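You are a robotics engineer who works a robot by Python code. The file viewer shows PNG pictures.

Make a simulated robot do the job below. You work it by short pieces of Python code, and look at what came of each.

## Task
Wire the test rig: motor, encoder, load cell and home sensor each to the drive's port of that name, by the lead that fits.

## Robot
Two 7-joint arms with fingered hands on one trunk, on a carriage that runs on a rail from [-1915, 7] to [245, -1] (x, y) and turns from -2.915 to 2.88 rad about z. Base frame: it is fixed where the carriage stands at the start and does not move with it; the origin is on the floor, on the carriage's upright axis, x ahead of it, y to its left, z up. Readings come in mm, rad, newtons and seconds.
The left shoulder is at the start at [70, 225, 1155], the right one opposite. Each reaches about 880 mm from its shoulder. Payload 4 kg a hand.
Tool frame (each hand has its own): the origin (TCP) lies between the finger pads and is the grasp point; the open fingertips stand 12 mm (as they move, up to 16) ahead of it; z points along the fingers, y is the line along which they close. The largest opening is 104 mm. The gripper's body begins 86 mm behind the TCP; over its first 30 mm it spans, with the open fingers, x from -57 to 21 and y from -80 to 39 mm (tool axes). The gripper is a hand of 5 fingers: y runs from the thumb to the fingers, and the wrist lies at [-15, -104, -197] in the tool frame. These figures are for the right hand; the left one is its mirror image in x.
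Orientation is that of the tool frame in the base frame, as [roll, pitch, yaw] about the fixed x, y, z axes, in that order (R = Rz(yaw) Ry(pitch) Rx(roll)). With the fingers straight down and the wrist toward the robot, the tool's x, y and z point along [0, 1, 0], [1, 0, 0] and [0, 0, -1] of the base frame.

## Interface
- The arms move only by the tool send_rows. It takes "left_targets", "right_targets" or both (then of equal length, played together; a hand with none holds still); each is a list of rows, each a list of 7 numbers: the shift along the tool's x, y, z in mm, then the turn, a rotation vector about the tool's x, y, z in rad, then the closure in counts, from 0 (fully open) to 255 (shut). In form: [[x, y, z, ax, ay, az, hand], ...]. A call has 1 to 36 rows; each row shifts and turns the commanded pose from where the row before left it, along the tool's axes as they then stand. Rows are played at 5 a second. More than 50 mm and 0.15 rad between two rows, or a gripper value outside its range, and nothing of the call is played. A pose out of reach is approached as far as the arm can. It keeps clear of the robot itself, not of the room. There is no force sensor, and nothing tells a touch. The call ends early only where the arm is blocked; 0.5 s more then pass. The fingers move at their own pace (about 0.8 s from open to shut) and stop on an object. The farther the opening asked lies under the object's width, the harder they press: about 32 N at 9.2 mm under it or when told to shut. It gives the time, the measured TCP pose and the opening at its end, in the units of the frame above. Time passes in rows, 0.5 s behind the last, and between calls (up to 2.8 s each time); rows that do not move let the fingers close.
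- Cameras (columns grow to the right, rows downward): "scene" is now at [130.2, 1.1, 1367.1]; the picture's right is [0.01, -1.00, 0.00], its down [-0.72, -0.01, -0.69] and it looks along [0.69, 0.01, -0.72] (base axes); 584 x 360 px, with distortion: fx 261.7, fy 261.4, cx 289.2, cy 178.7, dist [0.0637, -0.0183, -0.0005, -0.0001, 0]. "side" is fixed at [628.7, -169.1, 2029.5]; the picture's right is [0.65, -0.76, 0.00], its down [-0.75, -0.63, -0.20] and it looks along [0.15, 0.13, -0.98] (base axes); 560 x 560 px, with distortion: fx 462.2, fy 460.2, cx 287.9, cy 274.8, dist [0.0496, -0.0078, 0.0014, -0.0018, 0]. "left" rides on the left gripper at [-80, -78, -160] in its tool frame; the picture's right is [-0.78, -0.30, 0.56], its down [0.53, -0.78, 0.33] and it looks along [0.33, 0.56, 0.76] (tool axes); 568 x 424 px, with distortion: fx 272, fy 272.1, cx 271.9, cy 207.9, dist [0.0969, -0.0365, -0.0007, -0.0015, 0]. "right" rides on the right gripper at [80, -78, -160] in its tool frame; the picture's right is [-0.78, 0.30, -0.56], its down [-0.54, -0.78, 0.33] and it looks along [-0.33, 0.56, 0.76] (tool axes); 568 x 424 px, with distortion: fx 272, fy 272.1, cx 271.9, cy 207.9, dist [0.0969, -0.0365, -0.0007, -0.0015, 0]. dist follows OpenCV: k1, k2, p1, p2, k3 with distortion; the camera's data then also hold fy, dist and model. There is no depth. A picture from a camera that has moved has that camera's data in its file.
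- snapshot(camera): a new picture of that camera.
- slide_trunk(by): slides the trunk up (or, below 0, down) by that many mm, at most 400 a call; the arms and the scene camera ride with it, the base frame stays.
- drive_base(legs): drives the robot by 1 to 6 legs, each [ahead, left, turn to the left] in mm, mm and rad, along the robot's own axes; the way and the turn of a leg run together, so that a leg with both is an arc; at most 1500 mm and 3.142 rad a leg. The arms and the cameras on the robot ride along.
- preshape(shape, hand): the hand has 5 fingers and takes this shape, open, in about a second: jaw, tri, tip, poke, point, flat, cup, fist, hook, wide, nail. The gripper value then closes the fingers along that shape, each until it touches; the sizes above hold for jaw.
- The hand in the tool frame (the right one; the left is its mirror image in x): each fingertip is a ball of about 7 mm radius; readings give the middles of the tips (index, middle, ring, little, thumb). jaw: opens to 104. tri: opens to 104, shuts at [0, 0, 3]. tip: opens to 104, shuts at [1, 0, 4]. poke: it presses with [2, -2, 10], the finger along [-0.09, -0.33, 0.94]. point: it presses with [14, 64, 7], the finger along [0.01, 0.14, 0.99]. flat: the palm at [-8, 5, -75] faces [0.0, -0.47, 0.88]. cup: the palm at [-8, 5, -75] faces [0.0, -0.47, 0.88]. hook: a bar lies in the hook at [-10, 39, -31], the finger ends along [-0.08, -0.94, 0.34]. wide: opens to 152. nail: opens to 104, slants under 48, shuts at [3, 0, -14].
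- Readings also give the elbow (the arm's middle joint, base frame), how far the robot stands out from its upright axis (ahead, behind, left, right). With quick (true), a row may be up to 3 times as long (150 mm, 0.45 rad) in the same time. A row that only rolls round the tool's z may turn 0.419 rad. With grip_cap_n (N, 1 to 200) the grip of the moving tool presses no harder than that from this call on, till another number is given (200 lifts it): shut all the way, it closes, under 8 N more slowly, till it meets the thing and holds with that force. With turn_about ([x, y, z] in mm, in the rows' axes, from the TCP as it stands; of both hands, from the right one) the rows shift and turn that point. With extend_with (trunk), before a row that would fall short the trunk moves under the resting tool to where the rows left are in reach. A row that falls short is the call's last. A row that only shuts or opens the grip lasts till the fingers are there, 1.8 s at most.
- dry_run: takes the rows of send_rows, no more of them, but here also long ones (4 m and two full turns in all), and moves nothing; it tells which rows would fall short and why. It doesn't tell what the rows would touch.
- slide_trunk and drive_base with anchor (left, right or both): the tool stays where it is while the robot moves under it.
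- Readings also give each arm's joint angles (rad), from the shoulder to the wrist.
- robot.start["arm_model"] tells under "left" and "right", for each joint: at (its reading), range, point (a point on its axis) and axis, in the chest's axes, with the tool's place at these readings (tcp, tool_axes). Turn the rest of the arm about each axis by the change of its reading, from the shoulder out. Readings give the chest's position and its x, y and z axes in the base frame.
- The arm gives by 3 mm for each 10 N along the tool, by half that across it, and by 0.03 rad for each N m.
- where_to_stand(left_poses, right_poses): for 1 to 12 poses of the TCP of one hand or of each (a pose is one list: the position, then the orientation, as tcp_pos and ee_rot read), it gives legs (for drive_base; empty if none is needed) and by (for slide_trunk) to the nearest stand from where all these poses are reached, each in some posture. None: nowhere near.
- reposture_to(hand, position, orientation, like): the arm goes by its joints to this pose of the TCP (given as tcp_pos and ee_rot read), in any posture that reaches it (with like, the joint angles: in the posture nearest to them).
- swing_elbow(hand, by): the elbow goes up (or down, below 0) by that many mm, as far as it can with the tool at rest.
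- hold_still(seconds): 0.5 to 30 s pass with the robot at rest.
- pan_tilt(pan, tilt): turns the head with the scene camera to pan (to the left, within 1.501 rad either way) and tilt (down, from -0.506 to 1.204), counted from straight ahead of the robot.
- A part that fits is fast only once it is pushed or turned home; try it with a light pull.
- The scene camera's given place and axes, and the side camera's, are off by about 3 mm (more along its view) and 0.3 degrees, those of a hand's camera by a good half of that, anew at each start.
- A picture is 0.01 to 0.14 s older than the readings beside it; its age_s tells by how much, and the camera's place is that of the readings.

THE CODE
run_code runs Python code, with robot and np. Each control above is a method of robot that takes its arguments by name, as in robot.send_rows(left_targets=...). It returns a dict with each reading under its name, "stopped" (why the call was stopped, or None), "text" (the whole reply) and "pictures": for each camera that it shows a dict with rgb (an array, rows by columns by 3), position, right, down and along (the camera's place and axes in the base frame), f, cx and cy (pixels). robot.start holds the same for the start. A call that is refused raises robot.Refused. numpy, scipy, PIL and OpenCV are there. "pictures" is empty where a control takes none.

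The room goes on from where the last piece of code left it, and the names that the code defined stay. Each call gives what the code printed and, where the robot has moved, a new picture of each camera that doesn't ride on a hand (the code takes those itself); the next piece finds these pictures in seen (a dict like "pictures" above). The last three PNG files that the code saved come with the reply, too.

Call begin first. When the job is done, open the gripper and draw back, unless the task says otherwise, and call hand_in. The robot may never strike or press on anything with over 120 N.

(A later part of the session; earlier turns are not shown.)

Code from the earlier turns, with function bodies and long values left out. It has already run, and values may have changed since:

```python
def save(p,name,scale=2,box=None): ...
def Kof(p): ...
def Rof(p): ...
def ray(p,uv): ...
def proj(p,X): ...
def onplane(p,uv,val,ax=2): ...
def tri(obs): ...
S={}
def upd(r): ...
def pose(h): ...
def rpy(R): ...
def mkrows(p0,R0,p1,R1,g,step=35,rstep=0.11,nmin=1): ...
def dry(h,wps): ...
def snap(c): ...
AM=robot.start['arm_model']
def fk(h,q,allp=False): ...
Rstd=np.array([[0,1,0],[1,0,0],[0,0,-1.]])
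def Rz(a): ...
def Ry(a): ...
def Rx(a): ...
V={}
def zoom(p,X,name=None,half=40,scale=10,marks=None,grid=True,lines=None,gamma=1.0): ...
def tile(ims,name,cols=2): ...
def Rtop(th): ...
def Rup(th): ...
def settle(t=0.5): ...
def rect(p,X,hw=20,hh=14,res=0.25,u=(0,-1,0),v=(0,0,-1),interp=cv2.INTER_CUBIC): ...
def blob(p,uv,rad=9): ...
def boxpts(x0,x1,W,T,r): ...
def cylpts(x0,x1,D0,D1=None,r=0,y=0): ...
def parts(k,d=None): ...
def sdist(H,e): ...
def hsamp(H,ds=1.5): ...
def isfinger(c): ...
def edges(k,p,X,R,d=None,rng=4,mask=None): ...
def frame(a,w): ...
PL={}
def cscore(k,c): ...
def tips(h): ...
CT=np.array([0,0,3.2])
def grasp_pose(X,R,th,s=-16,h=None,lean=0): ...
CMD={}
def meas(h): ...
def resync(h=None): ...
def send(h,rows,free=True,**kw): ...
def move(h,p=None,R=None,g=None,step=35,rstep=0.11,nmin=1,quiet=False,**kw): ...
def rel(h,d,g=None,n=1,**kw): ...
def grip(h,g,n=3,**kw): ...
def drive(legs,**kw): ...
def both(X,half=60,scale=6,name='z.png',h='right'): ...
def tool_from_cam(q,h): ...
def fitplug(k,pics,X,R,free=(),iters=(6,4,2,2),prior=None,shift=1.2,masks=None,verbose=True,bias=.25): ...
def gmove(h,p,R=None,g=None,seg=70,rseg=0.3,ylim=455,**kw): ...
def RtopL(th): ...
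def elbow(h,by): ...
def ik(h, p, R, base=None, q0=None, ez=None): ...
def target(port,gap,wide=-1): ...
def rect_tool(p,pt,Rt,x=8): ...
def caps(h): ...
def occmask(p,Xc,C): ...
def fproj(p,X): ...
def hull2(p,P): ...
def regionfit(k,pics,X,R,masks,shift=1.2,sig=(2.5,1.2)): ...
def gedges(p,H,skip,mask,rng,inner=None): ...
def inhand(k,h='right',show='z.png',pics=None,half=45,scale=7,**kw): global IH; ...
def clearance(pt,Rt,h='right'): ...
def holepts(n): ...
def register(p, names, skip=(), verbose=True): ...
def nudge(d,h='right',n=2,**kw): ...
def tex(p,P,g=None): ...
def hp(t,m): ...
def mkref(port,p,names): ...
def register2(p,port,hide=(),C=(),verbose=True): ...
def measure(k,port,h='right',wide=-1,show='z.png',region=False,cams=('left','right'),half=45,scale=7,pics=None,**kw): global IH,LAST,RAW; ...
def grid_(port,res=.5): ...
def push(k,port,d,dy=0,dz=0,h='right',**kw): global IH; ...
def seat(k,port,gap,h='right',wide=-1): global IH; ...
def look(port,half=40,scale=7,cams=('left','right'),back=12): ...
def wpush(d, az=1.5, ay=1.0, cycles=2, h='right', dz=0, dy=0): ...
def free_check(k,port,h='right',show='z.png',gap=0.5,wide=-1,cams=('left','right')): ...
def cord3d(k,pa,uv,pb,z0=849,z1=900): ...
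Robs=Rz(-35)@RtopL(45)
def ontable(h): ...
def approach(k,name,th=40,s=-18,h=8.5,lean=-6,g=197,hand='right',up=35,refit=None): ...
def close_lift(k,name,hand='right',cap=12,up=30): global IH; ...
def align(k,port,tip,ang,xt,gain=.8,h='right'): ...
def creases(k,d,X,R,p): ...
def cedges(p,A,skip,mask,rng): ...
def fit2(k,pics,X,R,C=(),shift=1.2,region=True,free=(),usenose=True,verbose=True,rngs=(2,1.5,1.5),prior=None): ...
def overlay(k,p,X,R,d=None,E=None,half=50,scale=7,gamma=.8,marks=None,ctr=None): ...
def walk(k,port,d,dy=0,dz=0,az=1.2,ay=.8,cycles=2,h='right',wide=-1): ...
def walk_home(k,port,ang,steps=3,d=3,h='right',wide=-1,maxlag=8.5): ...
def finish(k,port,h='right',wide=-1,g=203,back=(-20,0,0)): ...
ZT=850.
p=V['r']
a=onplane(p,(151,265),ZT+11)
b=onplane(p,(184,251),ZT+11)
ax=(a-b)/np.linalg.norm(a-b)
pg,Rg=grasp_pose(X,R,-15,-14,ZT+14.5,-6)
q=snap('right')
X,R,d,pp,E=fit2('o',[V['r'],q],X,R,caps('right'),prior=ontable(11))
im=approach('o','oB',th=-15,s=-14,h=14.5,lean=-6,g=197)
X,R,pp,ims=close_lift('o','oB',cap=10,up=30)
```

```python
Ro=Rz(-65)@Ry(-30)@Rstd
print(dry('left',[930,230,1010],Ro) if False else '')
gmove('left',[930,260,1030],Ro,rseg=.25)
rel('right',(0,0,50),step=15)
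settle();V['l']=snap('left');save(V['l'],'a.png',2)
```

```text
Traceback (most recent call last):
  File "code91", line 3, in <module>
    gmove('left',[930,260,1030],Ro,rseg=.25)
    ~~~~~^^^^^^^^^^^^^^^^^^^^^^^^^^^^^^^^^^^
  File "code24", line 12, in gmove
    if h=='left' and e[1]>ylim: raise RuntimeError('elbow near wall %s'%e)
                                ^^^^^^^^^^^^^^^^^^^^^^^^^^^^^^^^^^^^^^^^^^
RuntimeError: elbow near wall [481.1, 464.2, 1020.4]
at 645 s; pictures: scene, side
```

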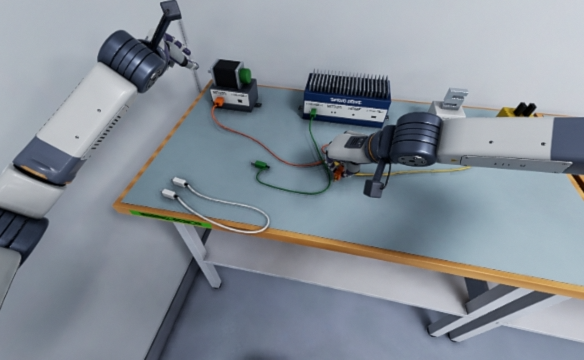

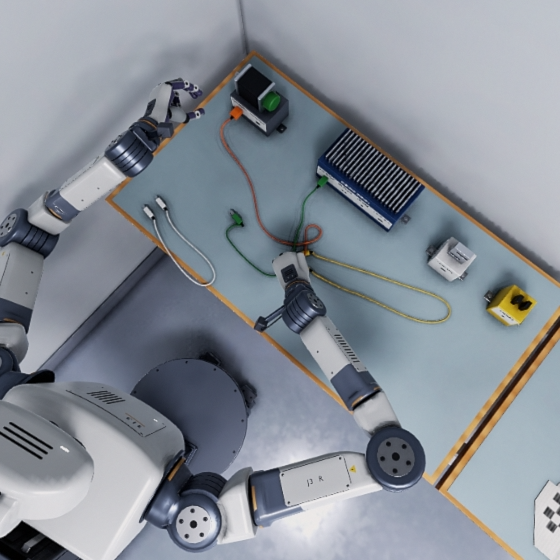

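```python
print(CMD['left'][0],S['left_joint angles'])
gmove('left',[990,220,1040],None,ylim=470)
gmove('left',[1000,200,1020],Robs,rseg=.2)
rel('right',(0,0,50),step=15)
settle();V['l']=snap('left');save(V['l'],'a.png',2)
```

```text
[ 951.79  376.3  1066.49] [1.014, 0.621, -0.709, 1.587, 0.274, -1.093, 1.566]
left at [ 989.2  219.7 1041.1] err [-0.8 -0.3  1.1] rot err 0.001 w 22.2 elbow [543.7, 367.4, 999.3]
left at [ 999.7  201.3 1019.2] err [-0.3  1.3 -0.8] rot err 0.003 w 22.2 elbow [562.7, 340.2, 1013.9]
right at [819.2 -17.8 946.9] err [ 0.5   0.04 -0.74] rot err 0.003 w 9.2 elbow [626.4, -406.4, 1211.0]
at 652 s; pictures: scene, side, a.png
```

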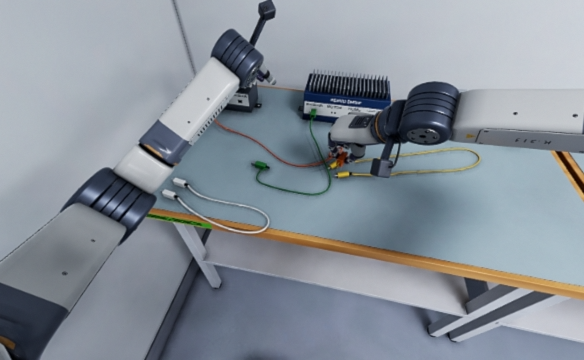

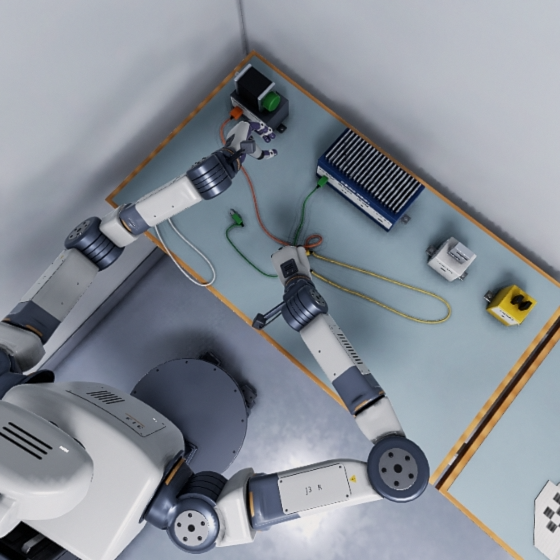

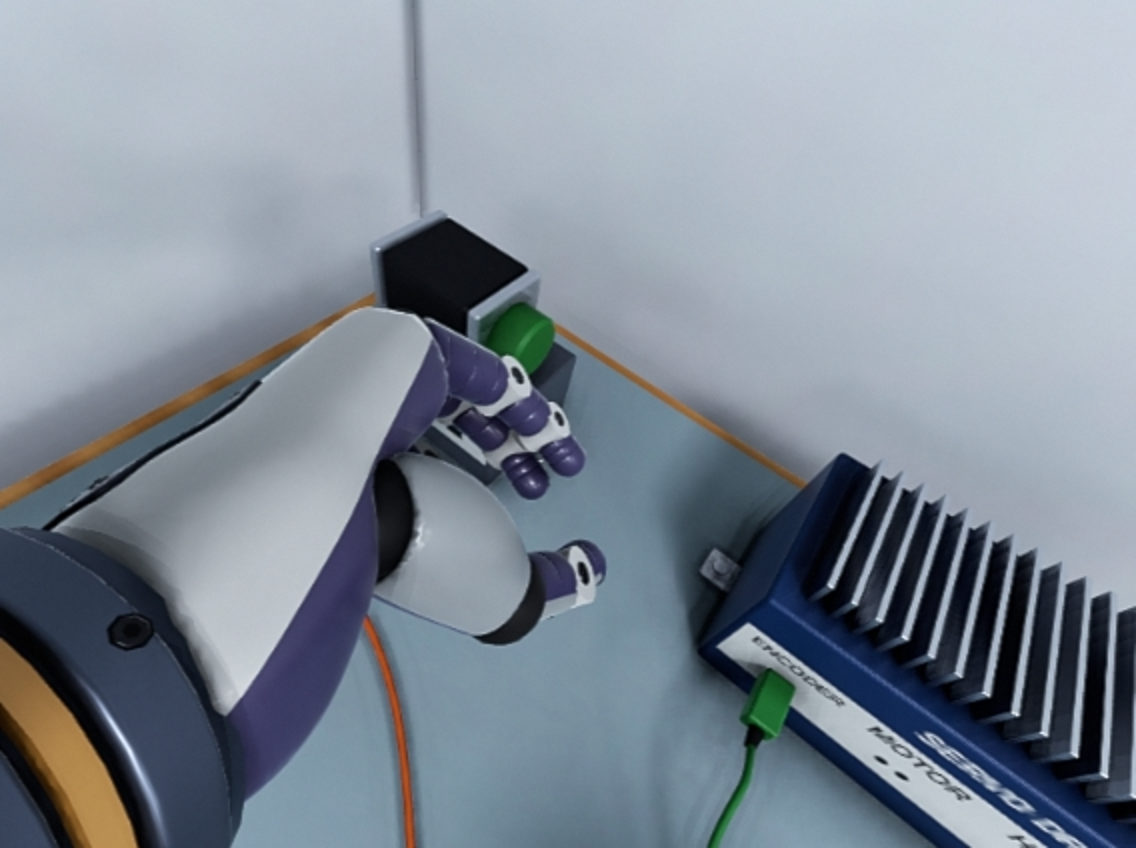

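```python
gmove('left',[970,130,1000],Ro,rseg=.2)
settle();V['l']=snap('left');save(V['l'],'a.png',2)
```

```text
left at [ 970.   129.6 1000.6] err [ 0.  -0.4  0.6] rot err 0.006 w 22.2 elbow [587.4, 335.2, 1076.5]
at 662 s; pictures: scene, side, a.png
```

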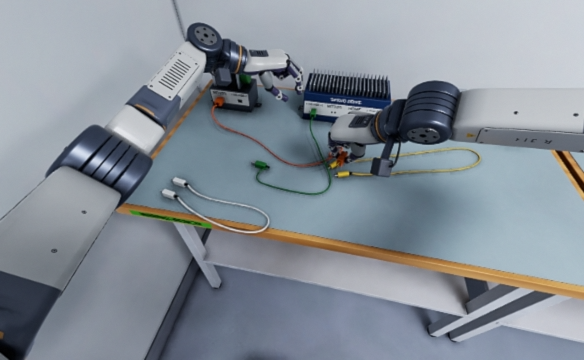

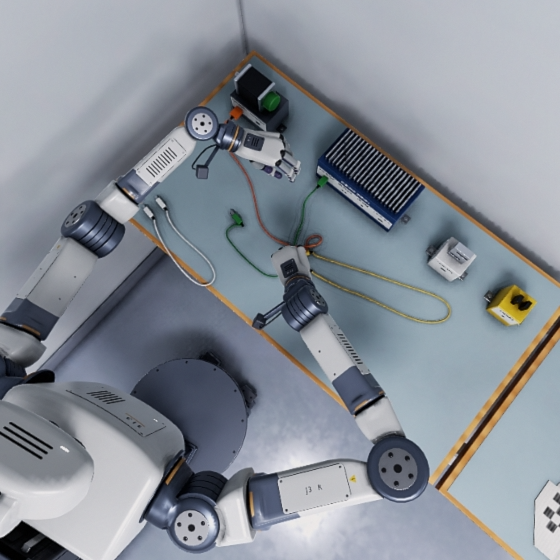

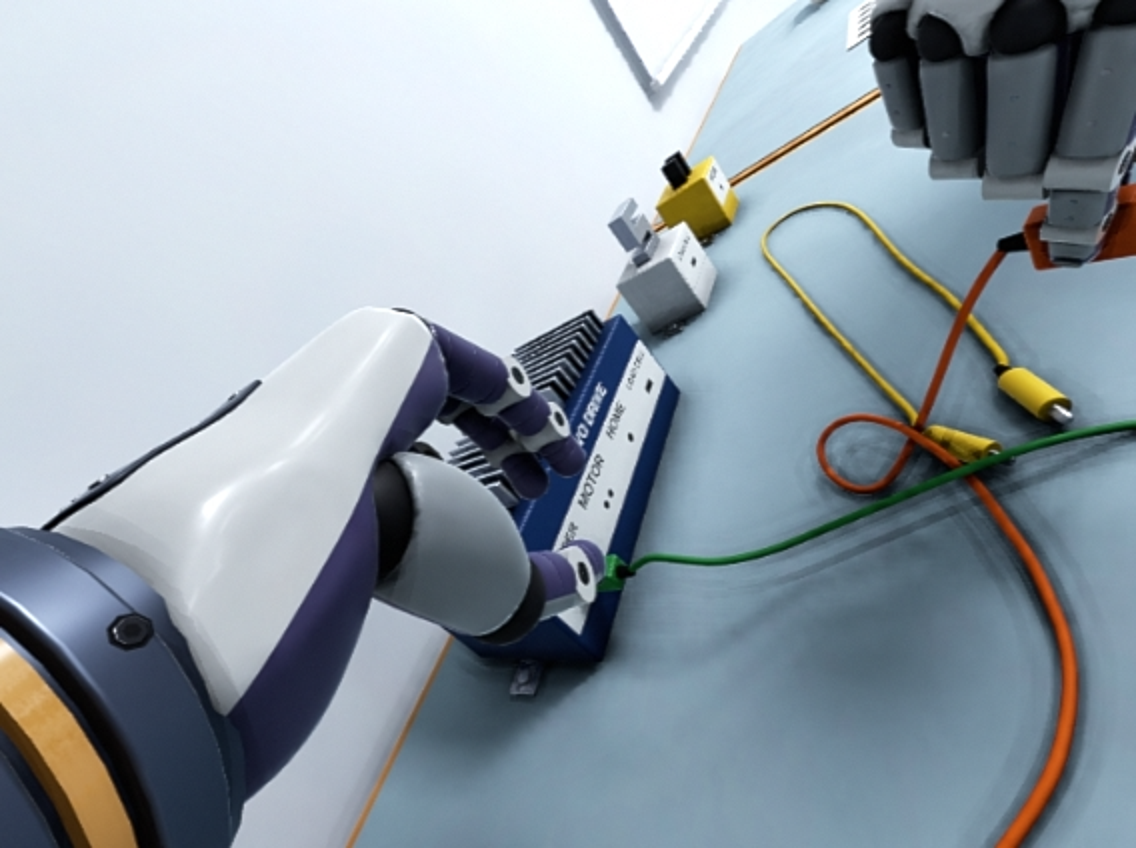

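```python
gmove('right',[860,-90,975],Rz(120)@Rx(-6)@Rtop(-15),rseg=.2,step=20)
settle();V['l']=snap('left');save(V['l'],'a.png',2)
```

```text
right at [858.7 -90.5 975.8] err [-1.3 -0.5  0.8] rot err 0.002 w 9.2 elbow [621.0, -416.2, 1217.1]
at 666 s; pictures: scene, side, a.png
```

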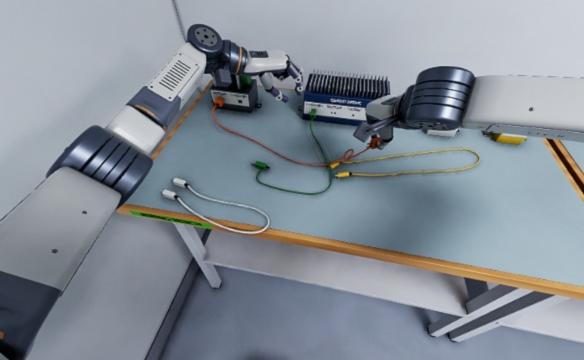

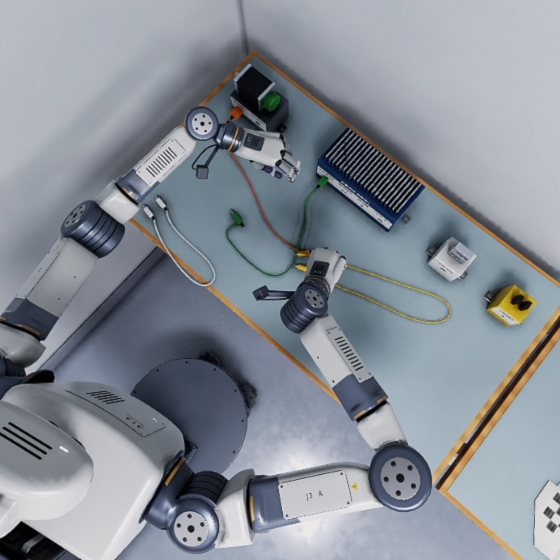

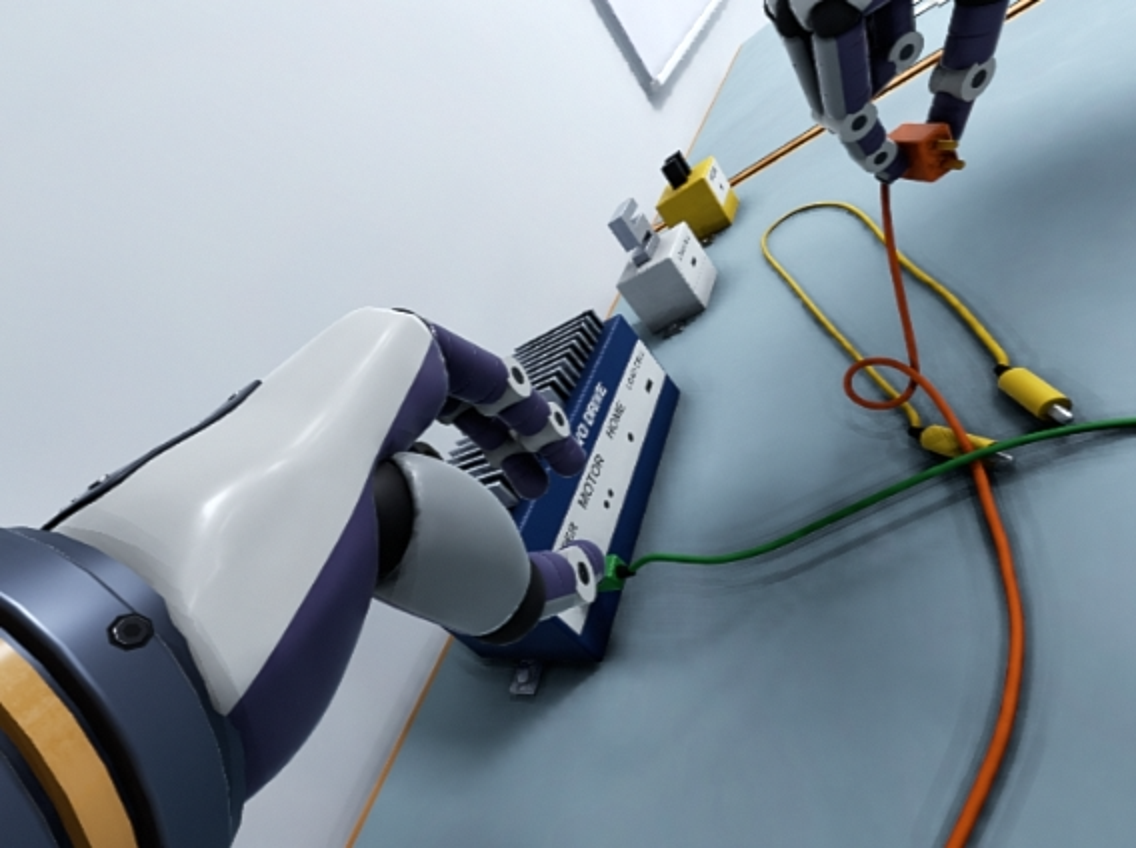

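```python
gmove('right',[797,-62,905],Rz(92)@Rx(-6)@Rtop(-15),rseg=.2,step=20)
gmove('left',[930,110,970],Ro,rseg=.2)
X,R,pp,ims=inhand('o',half=35,scale=9);print(R)
save(pp[0],'a.png',2);save(pp[1],'b.png',2)
```

```text
right at [798.1 -62.6 904.7] err [ 1.1 -0.6 -0.3] rot err 0.007 w 9.2 elbow [671.9, -333.7, 1180.6]
left at [929.4 110.4 969. ] err [-0.6  0.4 -1. ] rot err 0.008 w 22.2 elbow [555.2, 368.5, 1034.0]
o X [797.19 -52.15 896.65] axis [-0.06  1.   -0.03] wide [-0.02  0.03  1.  ] {} n [[47, 1, 0], [42, 14, 6]] bias [-0.35 -0.22] sh [1.64 1.69]
in hand [11.77 -0.57  5.41] axis [ 0.97 -0.03 -0.23] wide [-0.23  0.09 -0.97] tips [1.2, 10.0, 4.3] [0.8, -13.1, 3.3]
[[-0.06 -0.02  1.  ]
 [ 1.    0.03  0.06]
 [-0.03  1.    0.02]]
at 670 s; pictures: scene, side, z.png, a.png, b.png
```

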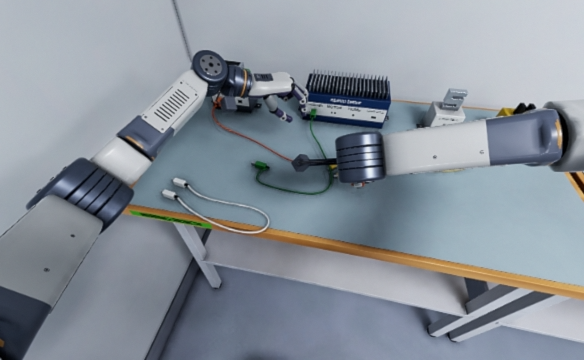

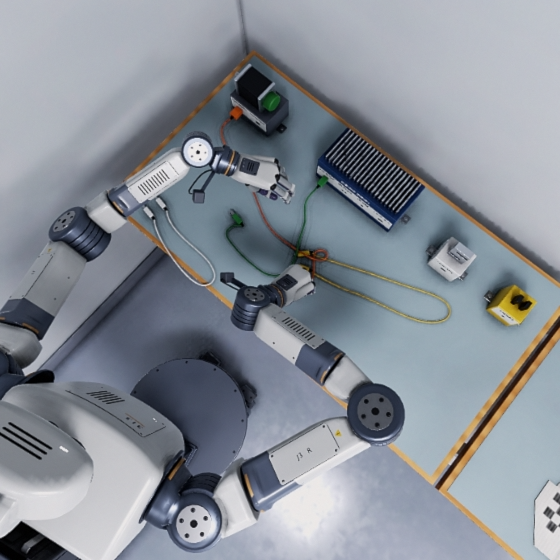

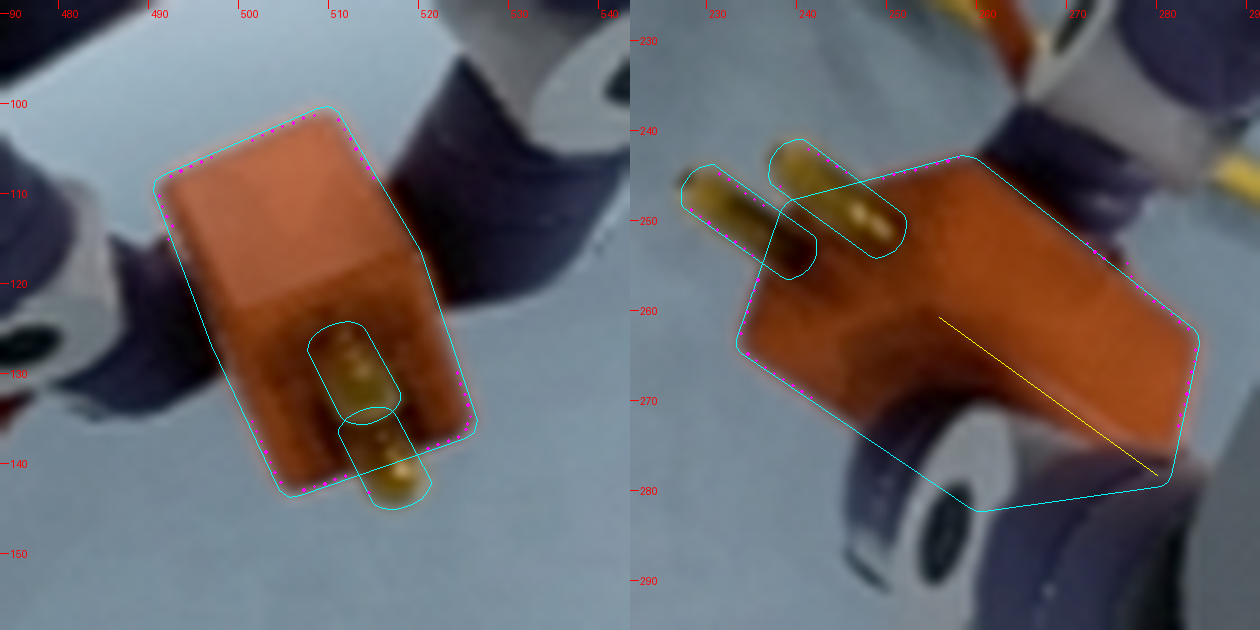

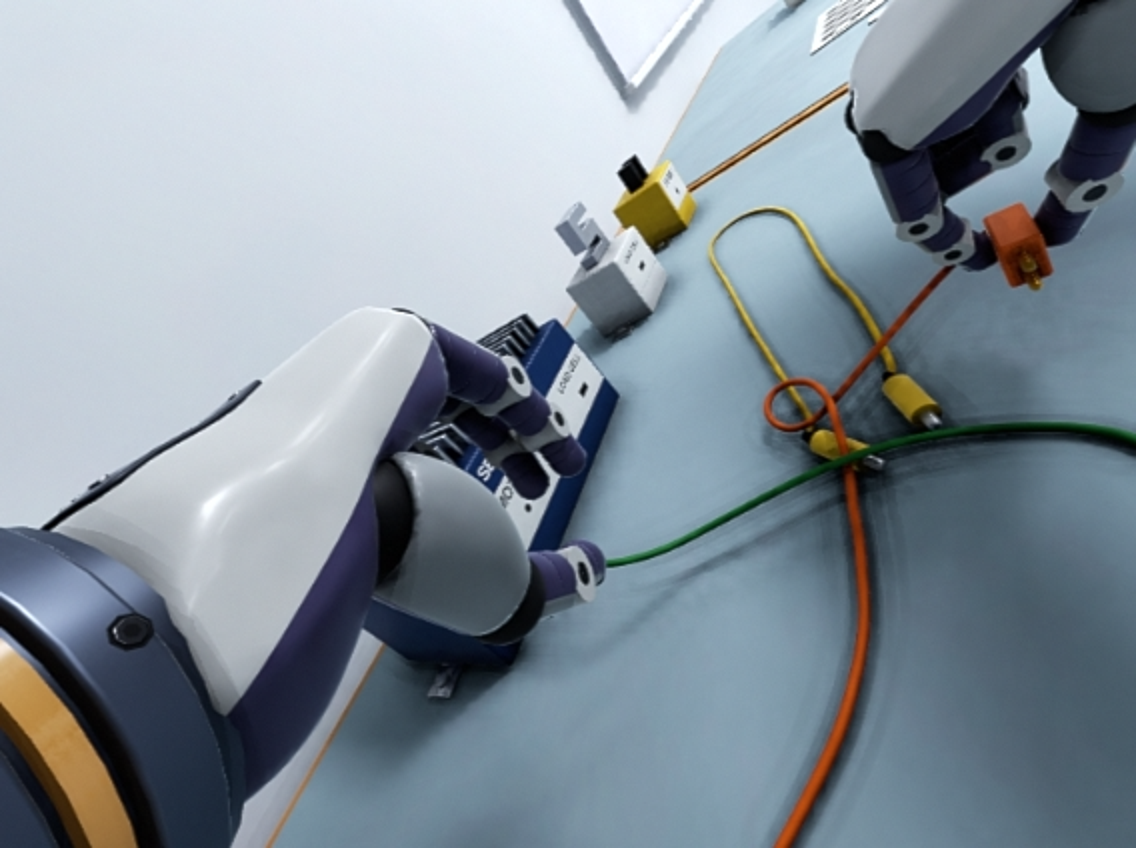

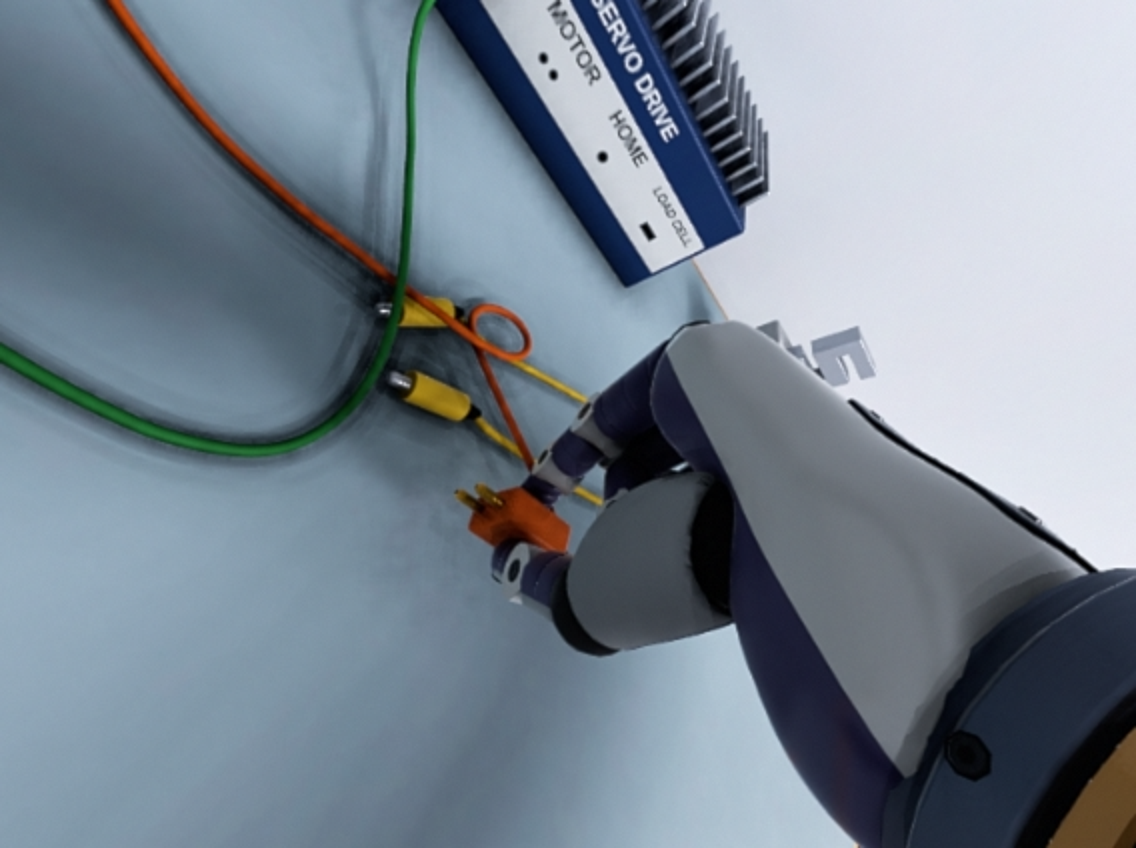

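```python
move('right',CMD['right'][0]+[4,4,-25],step=10)
move('right',CMD['right'][0]+[0,0,-10],step=3,free=False)
grip('right',212,n=4)
X,R,pp,ims=inhand('o',half=35,scale=9,prior=ontable(11));print(R);PL['oB']=(X,R)
```

```text
right at [802.  -59.2 880.7] err [ 0.78 -1.08  0.76] rot err 0.003 w 9.2 elbow [675.6, -326.0, 1171.4]
right at [800.1 -59.2 868.2] err [-1.28 -0.86 -1.89] rot err 0.002 w 9.2 elbow [673.9, -325.1, 1165.7]
right width 16.2 tips [0.2, 16.0, 3.9] [-9.3, -5.4, -48.6] [0.6, -17.2, 3.4]
o X [798.95 -46.47 861.05] axis [-0.1   1.    0.02] wide [-0.25 -0.04  0.97] {} n [[51, 3, 0], [50, 11, 0]] bias [-0.13  0.08] sh [1.75 1.76]
in hand [13.81 -2.96  5.38] axis [ 0.96 -0.06 -0.28] wide [-0.29 -0.15 -0.95] tips [0.2, 16.0, 3.9] [0.6, -17.2, 3.4]
[[-0.1  -0.25  0.96]
 [ 1.   -0.04  0.09]
 [ 0.02  0.97  0.26]]
at 674 s; pictures: scene, side, z.png
```

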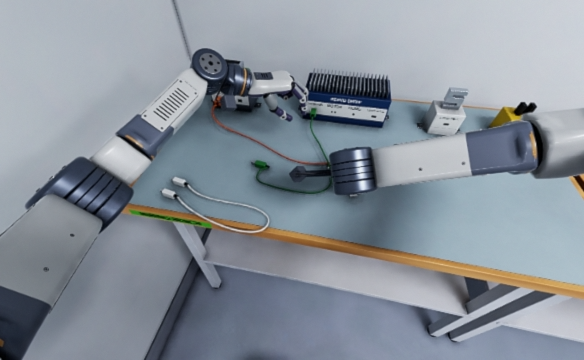

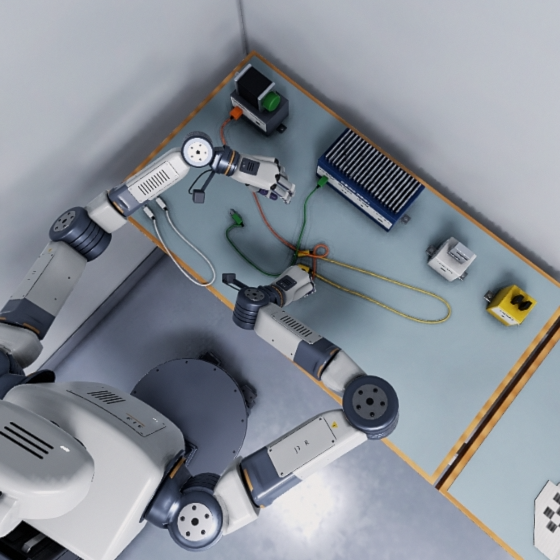

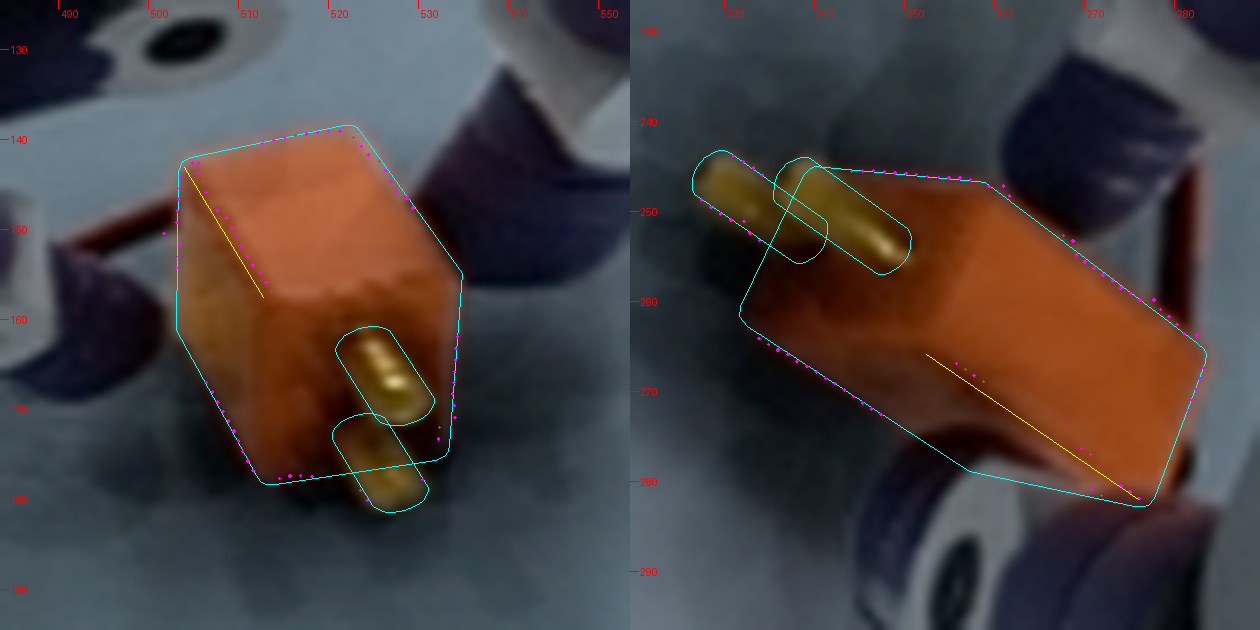

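```python
X,R=PL['oB'];t=tips('right')[[0,4]];print((t-X)@R,t[:,2]-ZT,CT)
pt,Rt=CMD['right'];c0=pt+Rt@CT;print(c0,(c0-X)@R)
c1=c0+R[:,0]*(-17.5-((c0-X)@R)[0]);c1[2]=ZT+12
rows=[];pp_,Rp=pt,Rt
for f in np.linspace(0,1,13)[1:]:
    Rn=Rz(92+2*f)@Rx(-6-2*f)@Rtop(-15+53*f);pn=c0+(c1-c0)*f-Rn@CT
    rows+=mkrows(pp_,Rp,pn,Rn,212,10,.14);pp_,Rp=pn,Rn
print(len(rows),clearance(pn,Rn),robot.dry_run(right_targets=rows)['text'][:200])
send('right',rows,free=False);print(pose('right')[0]-pn)
IH=(Rn.T@(X-pn),Rn.T@R)
X,R,pp,ims=inhand('o',half=35,scale=9,prior=ontable(11));print(R);PL['oB']=(X,R);t=tips('right')[[0,4]];print((t-X)@R,t[:,2]-ZT)
```

```text
[[-14.53   1.12  16.89]
 [-11.98   6.46 -15.78]] [16.19 13.06] [0.  0.  3.2]
[801.73 -59.15 867.02] [-12.78   5.59   3.07]
12 25.648359922302802 every row is in reach
right fingertips at the last pose, as now bent (base frame): [[818.0, -62.0, 863.0], [796.0, -102.0, 895.0], [795.0, -121.0, 891.0], [795.0, -133.0, 889.0], [785.0, -65.0, 859.0]
[-0.57  0.34 -0.2 ]
o X [796.76 -46.15 861.7 ] axis [-0.21  0.98  0.  ] wide [-0.4  -0.09  0.91] {} n [[62, 3, 0], [62, 8, 12]] bias [-0.22 -0.1 ] sh [1.67 1.45]
in hand [14.38 -4.17 14.08] axis [ 0.79 -0.14  0.59] wide [ 0.54 -0.27 -0.79] tips [0.2, 16.0, 3.9] [0.4, -15.9, 3.1]
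[[-0.21 -0.4   0.89]
 [ 0.98 -0.09  0.19]
 [ 0.    0.91  0.41]]
[[-19.5   -5.12  16.12]
 [-15.44   4.34 -14.08]] [13.62  9.88]
at 678 s; pictures: scene, side, z.png
```

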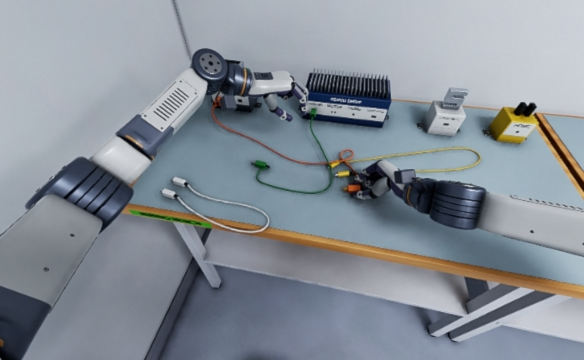

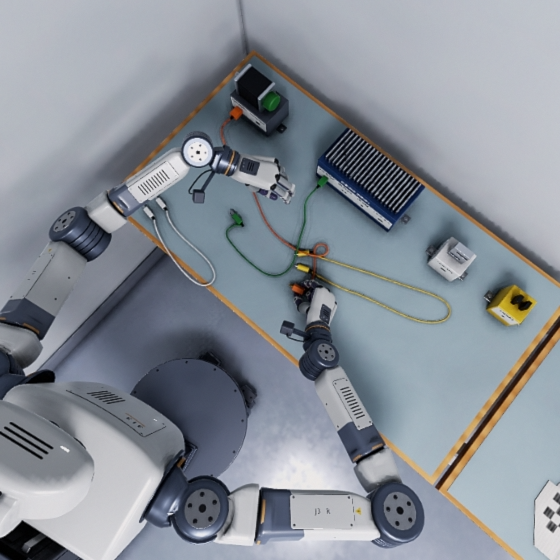

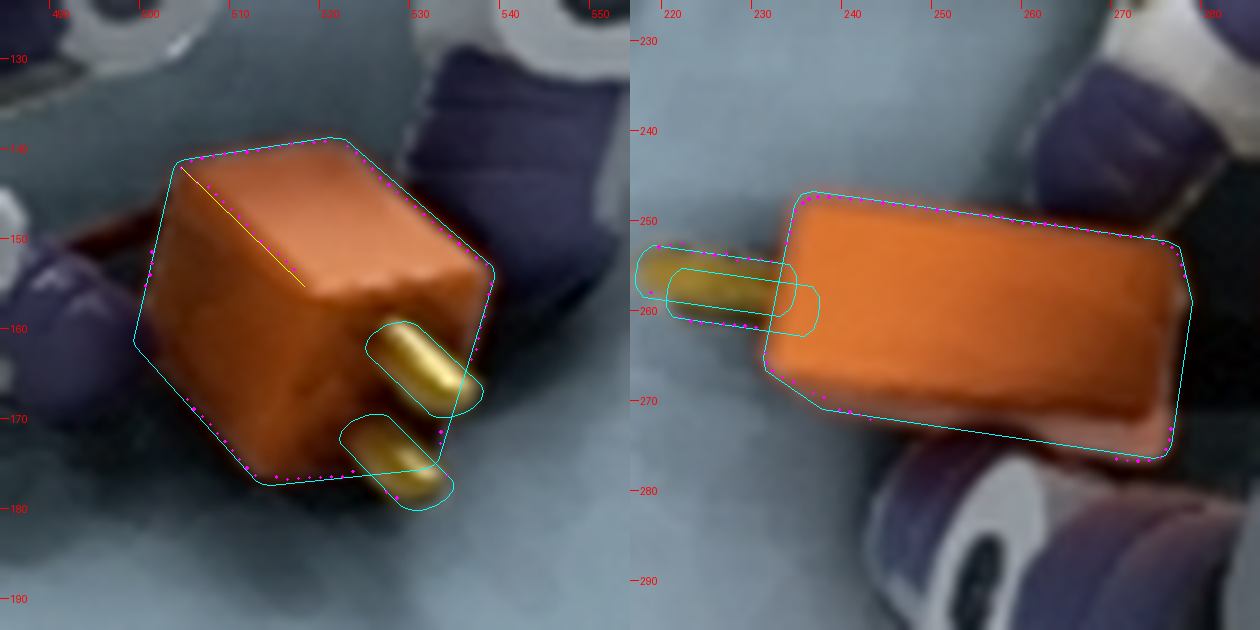

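```python
X,R=PL['oB']
Rn=Rz(101)@Rx(-18)@Rtop(38);c1=X+R@np.array([-17.5,1.3,1.2]);pn=c1-Rn@CT;print(c1,clearance(pn,Rn))
print(ik('right',pn,Rn))
gmove('right',pn,Rn,rseg=.3,step=3,rstep=.05,free=False)
IH=(Rn.T@(X-pn),Rn.T@R)
X,R,pp,ims=inhand('o',half=35,scale=9,prior=ontable(12.5));print(R);PL['oB']=(X,R);t=tips('right')[[0,4]];print((t-X)@R,t[:,2]-ZT)
```

```text
[801.02 -63.13 863.37] 32.04205290151424
(array([ 0.64,  1.14, -1.09,  2.05, -2.84,  0.37, -1.57]), np.float64(0.001489644933606193), array([ 512.61, -486.95, 1035.69]), array([ 684.26, -223.63,  972.55]))
right at [800.  -65.2 866.4] err [-0.63  0.01  0.64] rot err 0.006 w 15.1 elbow [513.7, -488.0, 1040.9]
o X [794.48 -46.45 862.47] axis [-0.23  0.97  0.01] wide [-0.46 -0.12  0.88] {} n [[59, 3, 1], [54, 6, 11]] bias [-0.18 -0.17] sh [1.85 1.86]
in hand [13.98 -3.36 13.93] axis [ 0.8  -0.04  0.6 ] wide [ 0.58 -0.18 -0.79] tips [0.2, 16.0, 3.9] [1.3, -17.1, 3.6]
[[-0.23 -0.46  0.85]
 [ 0.97 -0.12  0.2 ]
 [ 0.01  0.88  0.48]]
[[-17.32  -2.8   18.35]
 [-15.42   4.17 -13.97]] [18.66  9.28]
at 679 s; pictures: scene, side, z.png
```

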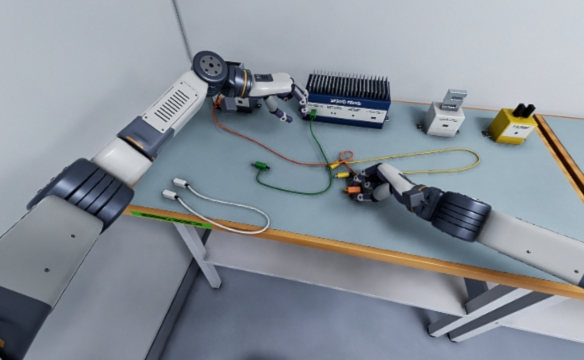

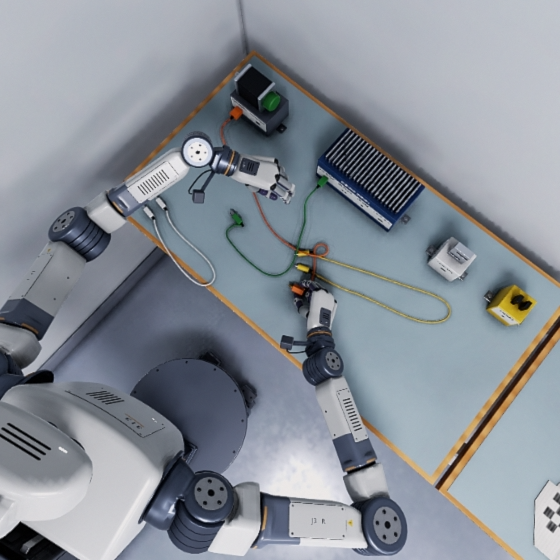

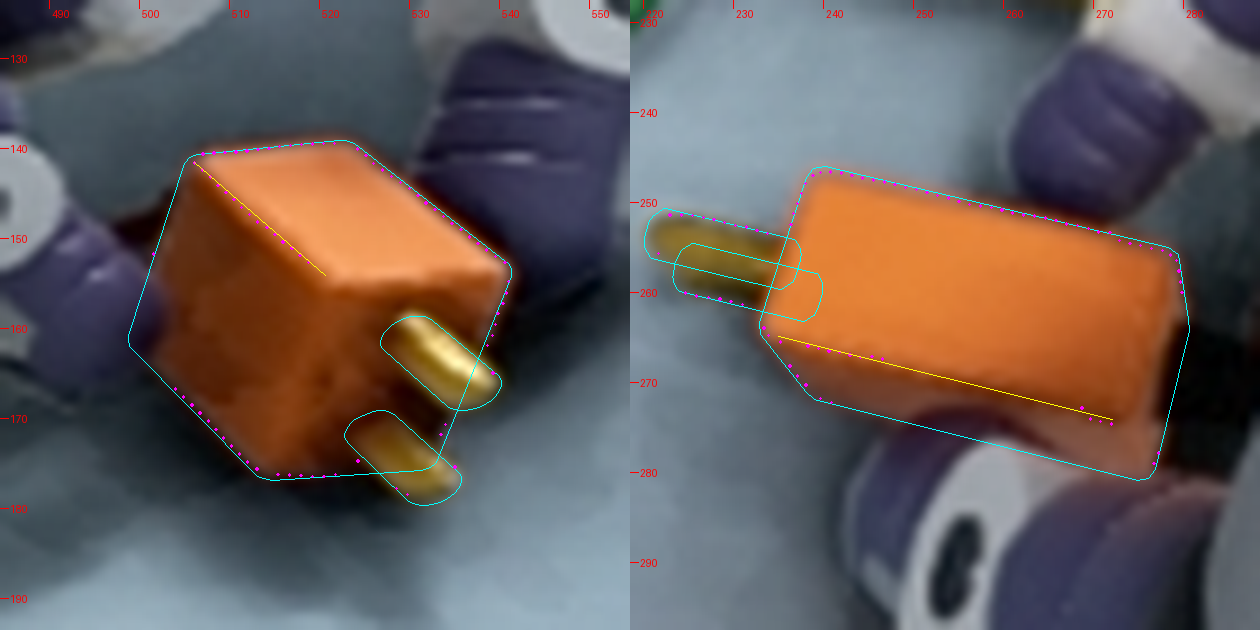

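```python
grip('right',255,n=4,grip_cap_n=12)
rel('right',(0,0,30),step=8)
IH=(IH[0]+[0,2,0],IH[1])
X,R,pp,ims=inhand('o',half=35,scale=9);t=tips('right')[[0,4]];print((t-X)@R)
pt,Rt=target('dM',24);print(pt,clearance(pt,Rt),ik('right',pt,Rt))
```

```text
right width 11.3 tips [1.5, 11.3, 4.3] [-9.0, -3.5, -57.4] [1.1, -13.0, 1.9]
right at [800.6 -63.9 894.7] err [-0.03  1.31 -1.06] rot err 0.003 w 11.7 elbow [511.8, -488.2, 1046.0]
o X [796.01 -42.37 895.94] axis [-0.14  0.98  0.12] wide [-0.29 -0.16  0.94] {} n [[61, 0, 0], [21, 4, 3]] bias [-0.06 -0.21] sh [0.55 0.63]
in hand [18.43 -0.08 13.84] axis [0.84 0.08 0.53] wide [ 0.54 -0.01 -0.84] tips [1.5, 11.3, 4.3] [0.7, -14.2, 2.4]
[[-17.36  -2.05  12.84]
 [-21.18  -0.58 -12.41]]
[1022.42   14.83  890.53] -4.416468884976439 (array([ 0.83,  0.46, -0.69,  1.19, -1.9 ,  0.8 , -0.63]), np.float64(0.0003571729594816703), array([ 617.34, -302.37,  957.91]), array([ 895.01, -144.07,  983.05]))
at 683 s; pictures: scene, side, z.png
```

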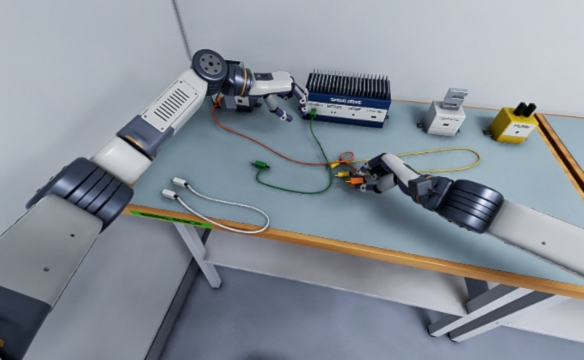

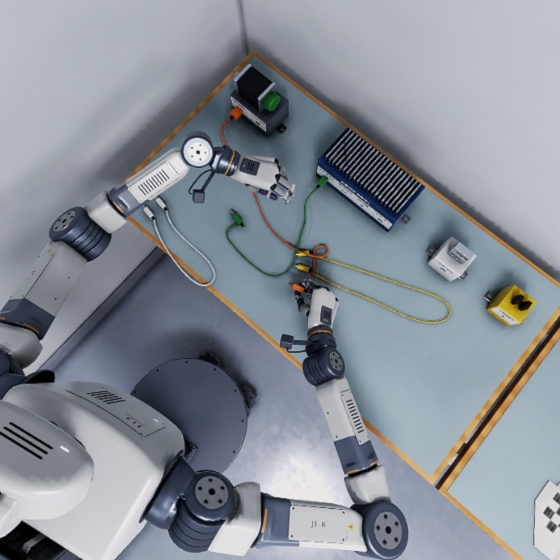

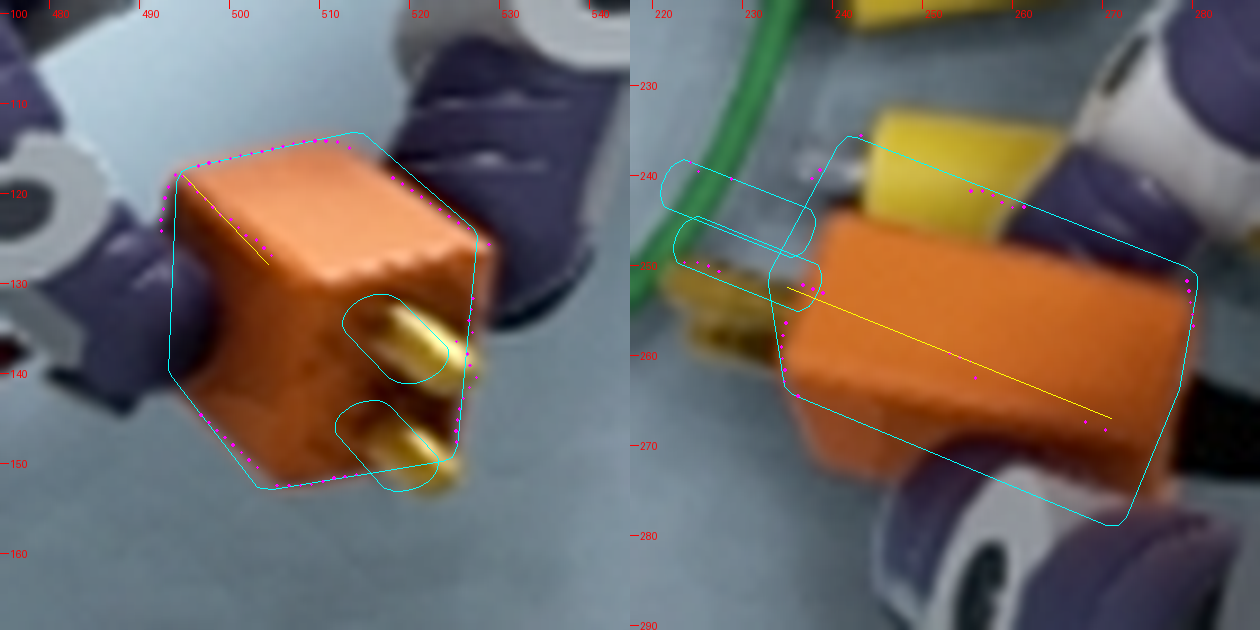

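```python
IH=(np.array([15,-2.5,13.5]),frame(np.array([.8,-.06,.6]),np.array([.6,0,-.8])))
X,R,pp,ims=inhand('o',half=35,scale=9,pics=pp,region=False,rngs=(4,3,2,1.5));t=tips('right')[[0,4]];print((t-X)@R)
pt,Rt=target('dM',24);print(pt,clearance(pt,Rt),ik('right',pt,Rt))
```

```text
o X [794.51 -45.46 891.4 ] axis [-0.24  0.97  0.01] wide [-0.35 -0.1   0.93] {} n [[60, 2, 0], [53, 7, 11]] bias [-0.44 -0.24] sh [1.79 1.85]
in hand [14.   -3.44 15.05] axis [ 0.8  -0.04  0.59] wide [ 0.59 -0.06 -0.81] tips [1.5, 11.3, 4.3] [0.7, -14.2, 2.4]
[[-15.92  -0.44  14.13]
 [-16.7    2.15 -11.31]]
[1024.97   12.98  889.67] -1.4560689193183407 (array([ 0.84,  0.45, -0.68,  1.17, -1.9 ,  0.86, -0.49]), np.float64(0.00038002016692119926), array([ 620.59, -298.29,  960.37]), array([ 899.2 , -142.44,  990.01]))
at 683 s; pictures: z.png
```

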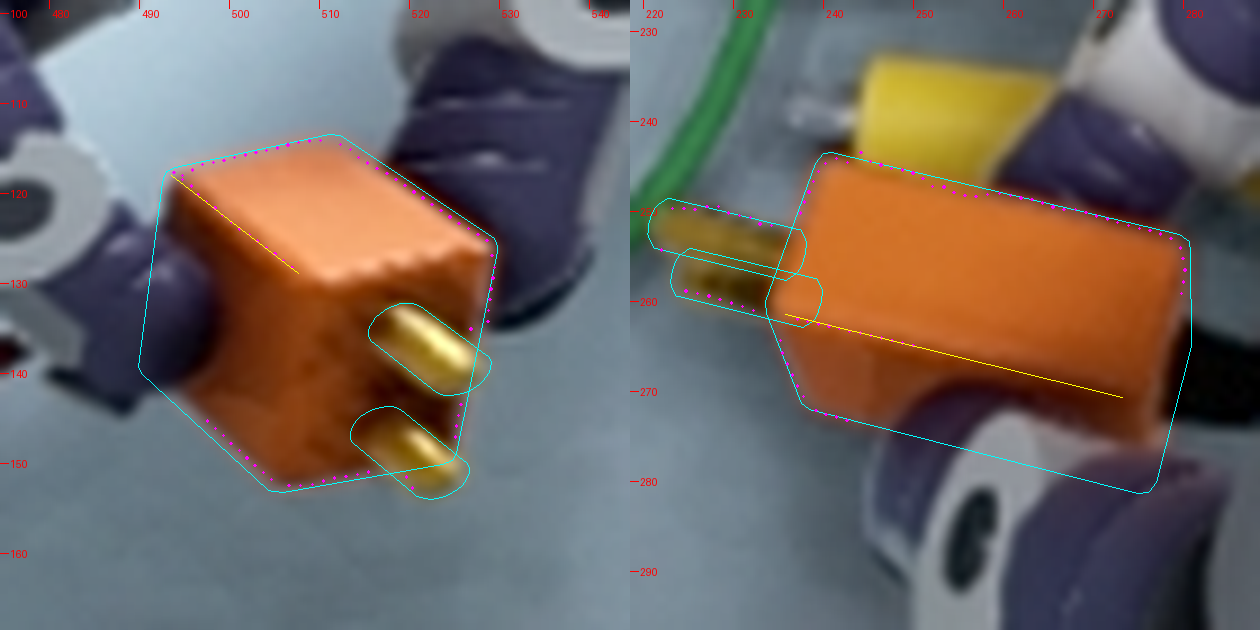

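```python
Rn=Rz(99)@Rx(-8)@Rtop(38)
Rp=Rn@IH[1];body,_,_=parts('o')
Xn=np.array([797,-46,880.]);pn=Xn-Rn@IH[0]
gmove('right',pn,Rn,step=6,rstep=.06,free=False)
low=(Xn+body@Rp.T)[:,2].min()-ZT;print(low,Rp)
move('right',pn-[0,0,low-1],step=5,free=False)
grip('right',255,n=3,grip_cap_n=2)
move('right',pn-[0,0,low+2],step=.7,free=False)
X,R,pp,ims=inhand('o',half=35,scale=9,region=False,rngs=(4,3,2,1.5));t=tips('right')[[0,4]];print((t-X)@R,R)
```

```text
right at [804.2 -65.4 880.4] err [ 1.1   0.19 -3.29] rot err 0.005 w 11.7 elbow [530.6, -483.6, 1054.6]
17.42079672365844 [[-0.2  -0.19  0.96]
 [ 0.98 -0.06  0.19]
 [ 0.02  0.98  0.2 ]]
right at [803.6 -64.8 866.1] err [ 0.5   0.79 -1.17] rot err 0.005 w 11.7 elbow [528.5, -480.4, 1045.2]
right width 11.1 tips [1.5, 11.3, 4.3] [-9.2, -3.9, -53.5] [-0.2, -14.0, 2.8]
right at [803.8 -65.7 864. ] err [ 0.7  -0.11 -0.27] rot err 0.004 w 10.3 elbow [524.8, -481.8, 1044.1]
o X [798.41 -47.2  861.8 ] axis [-0.2   0.98  0.  ] wide [-0.17 -0.03  0.99] {} n [[56, 4, 0], [44, 7, 12]] bias [-0.3  -0.17] sh [1.36 1.26]
in hand [13.54 -2.08 13.37] axis [ 0.79 -0.04  0.61] wide [ 0.61 -0.03 -0.79] tips [1.4, 12.6, 3.6] [0.8, -12.6, 3.0]
[[-16.51  -0.78  14.53]
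 [-16.32   0.15 -10.66]] [[-0.2  -0.17  0.97]
 [ 0.98 -0.03  0.2 ]
 [ 0.    0.99  0.17]]
at 687 s; pictures: scene, side, z.png
```

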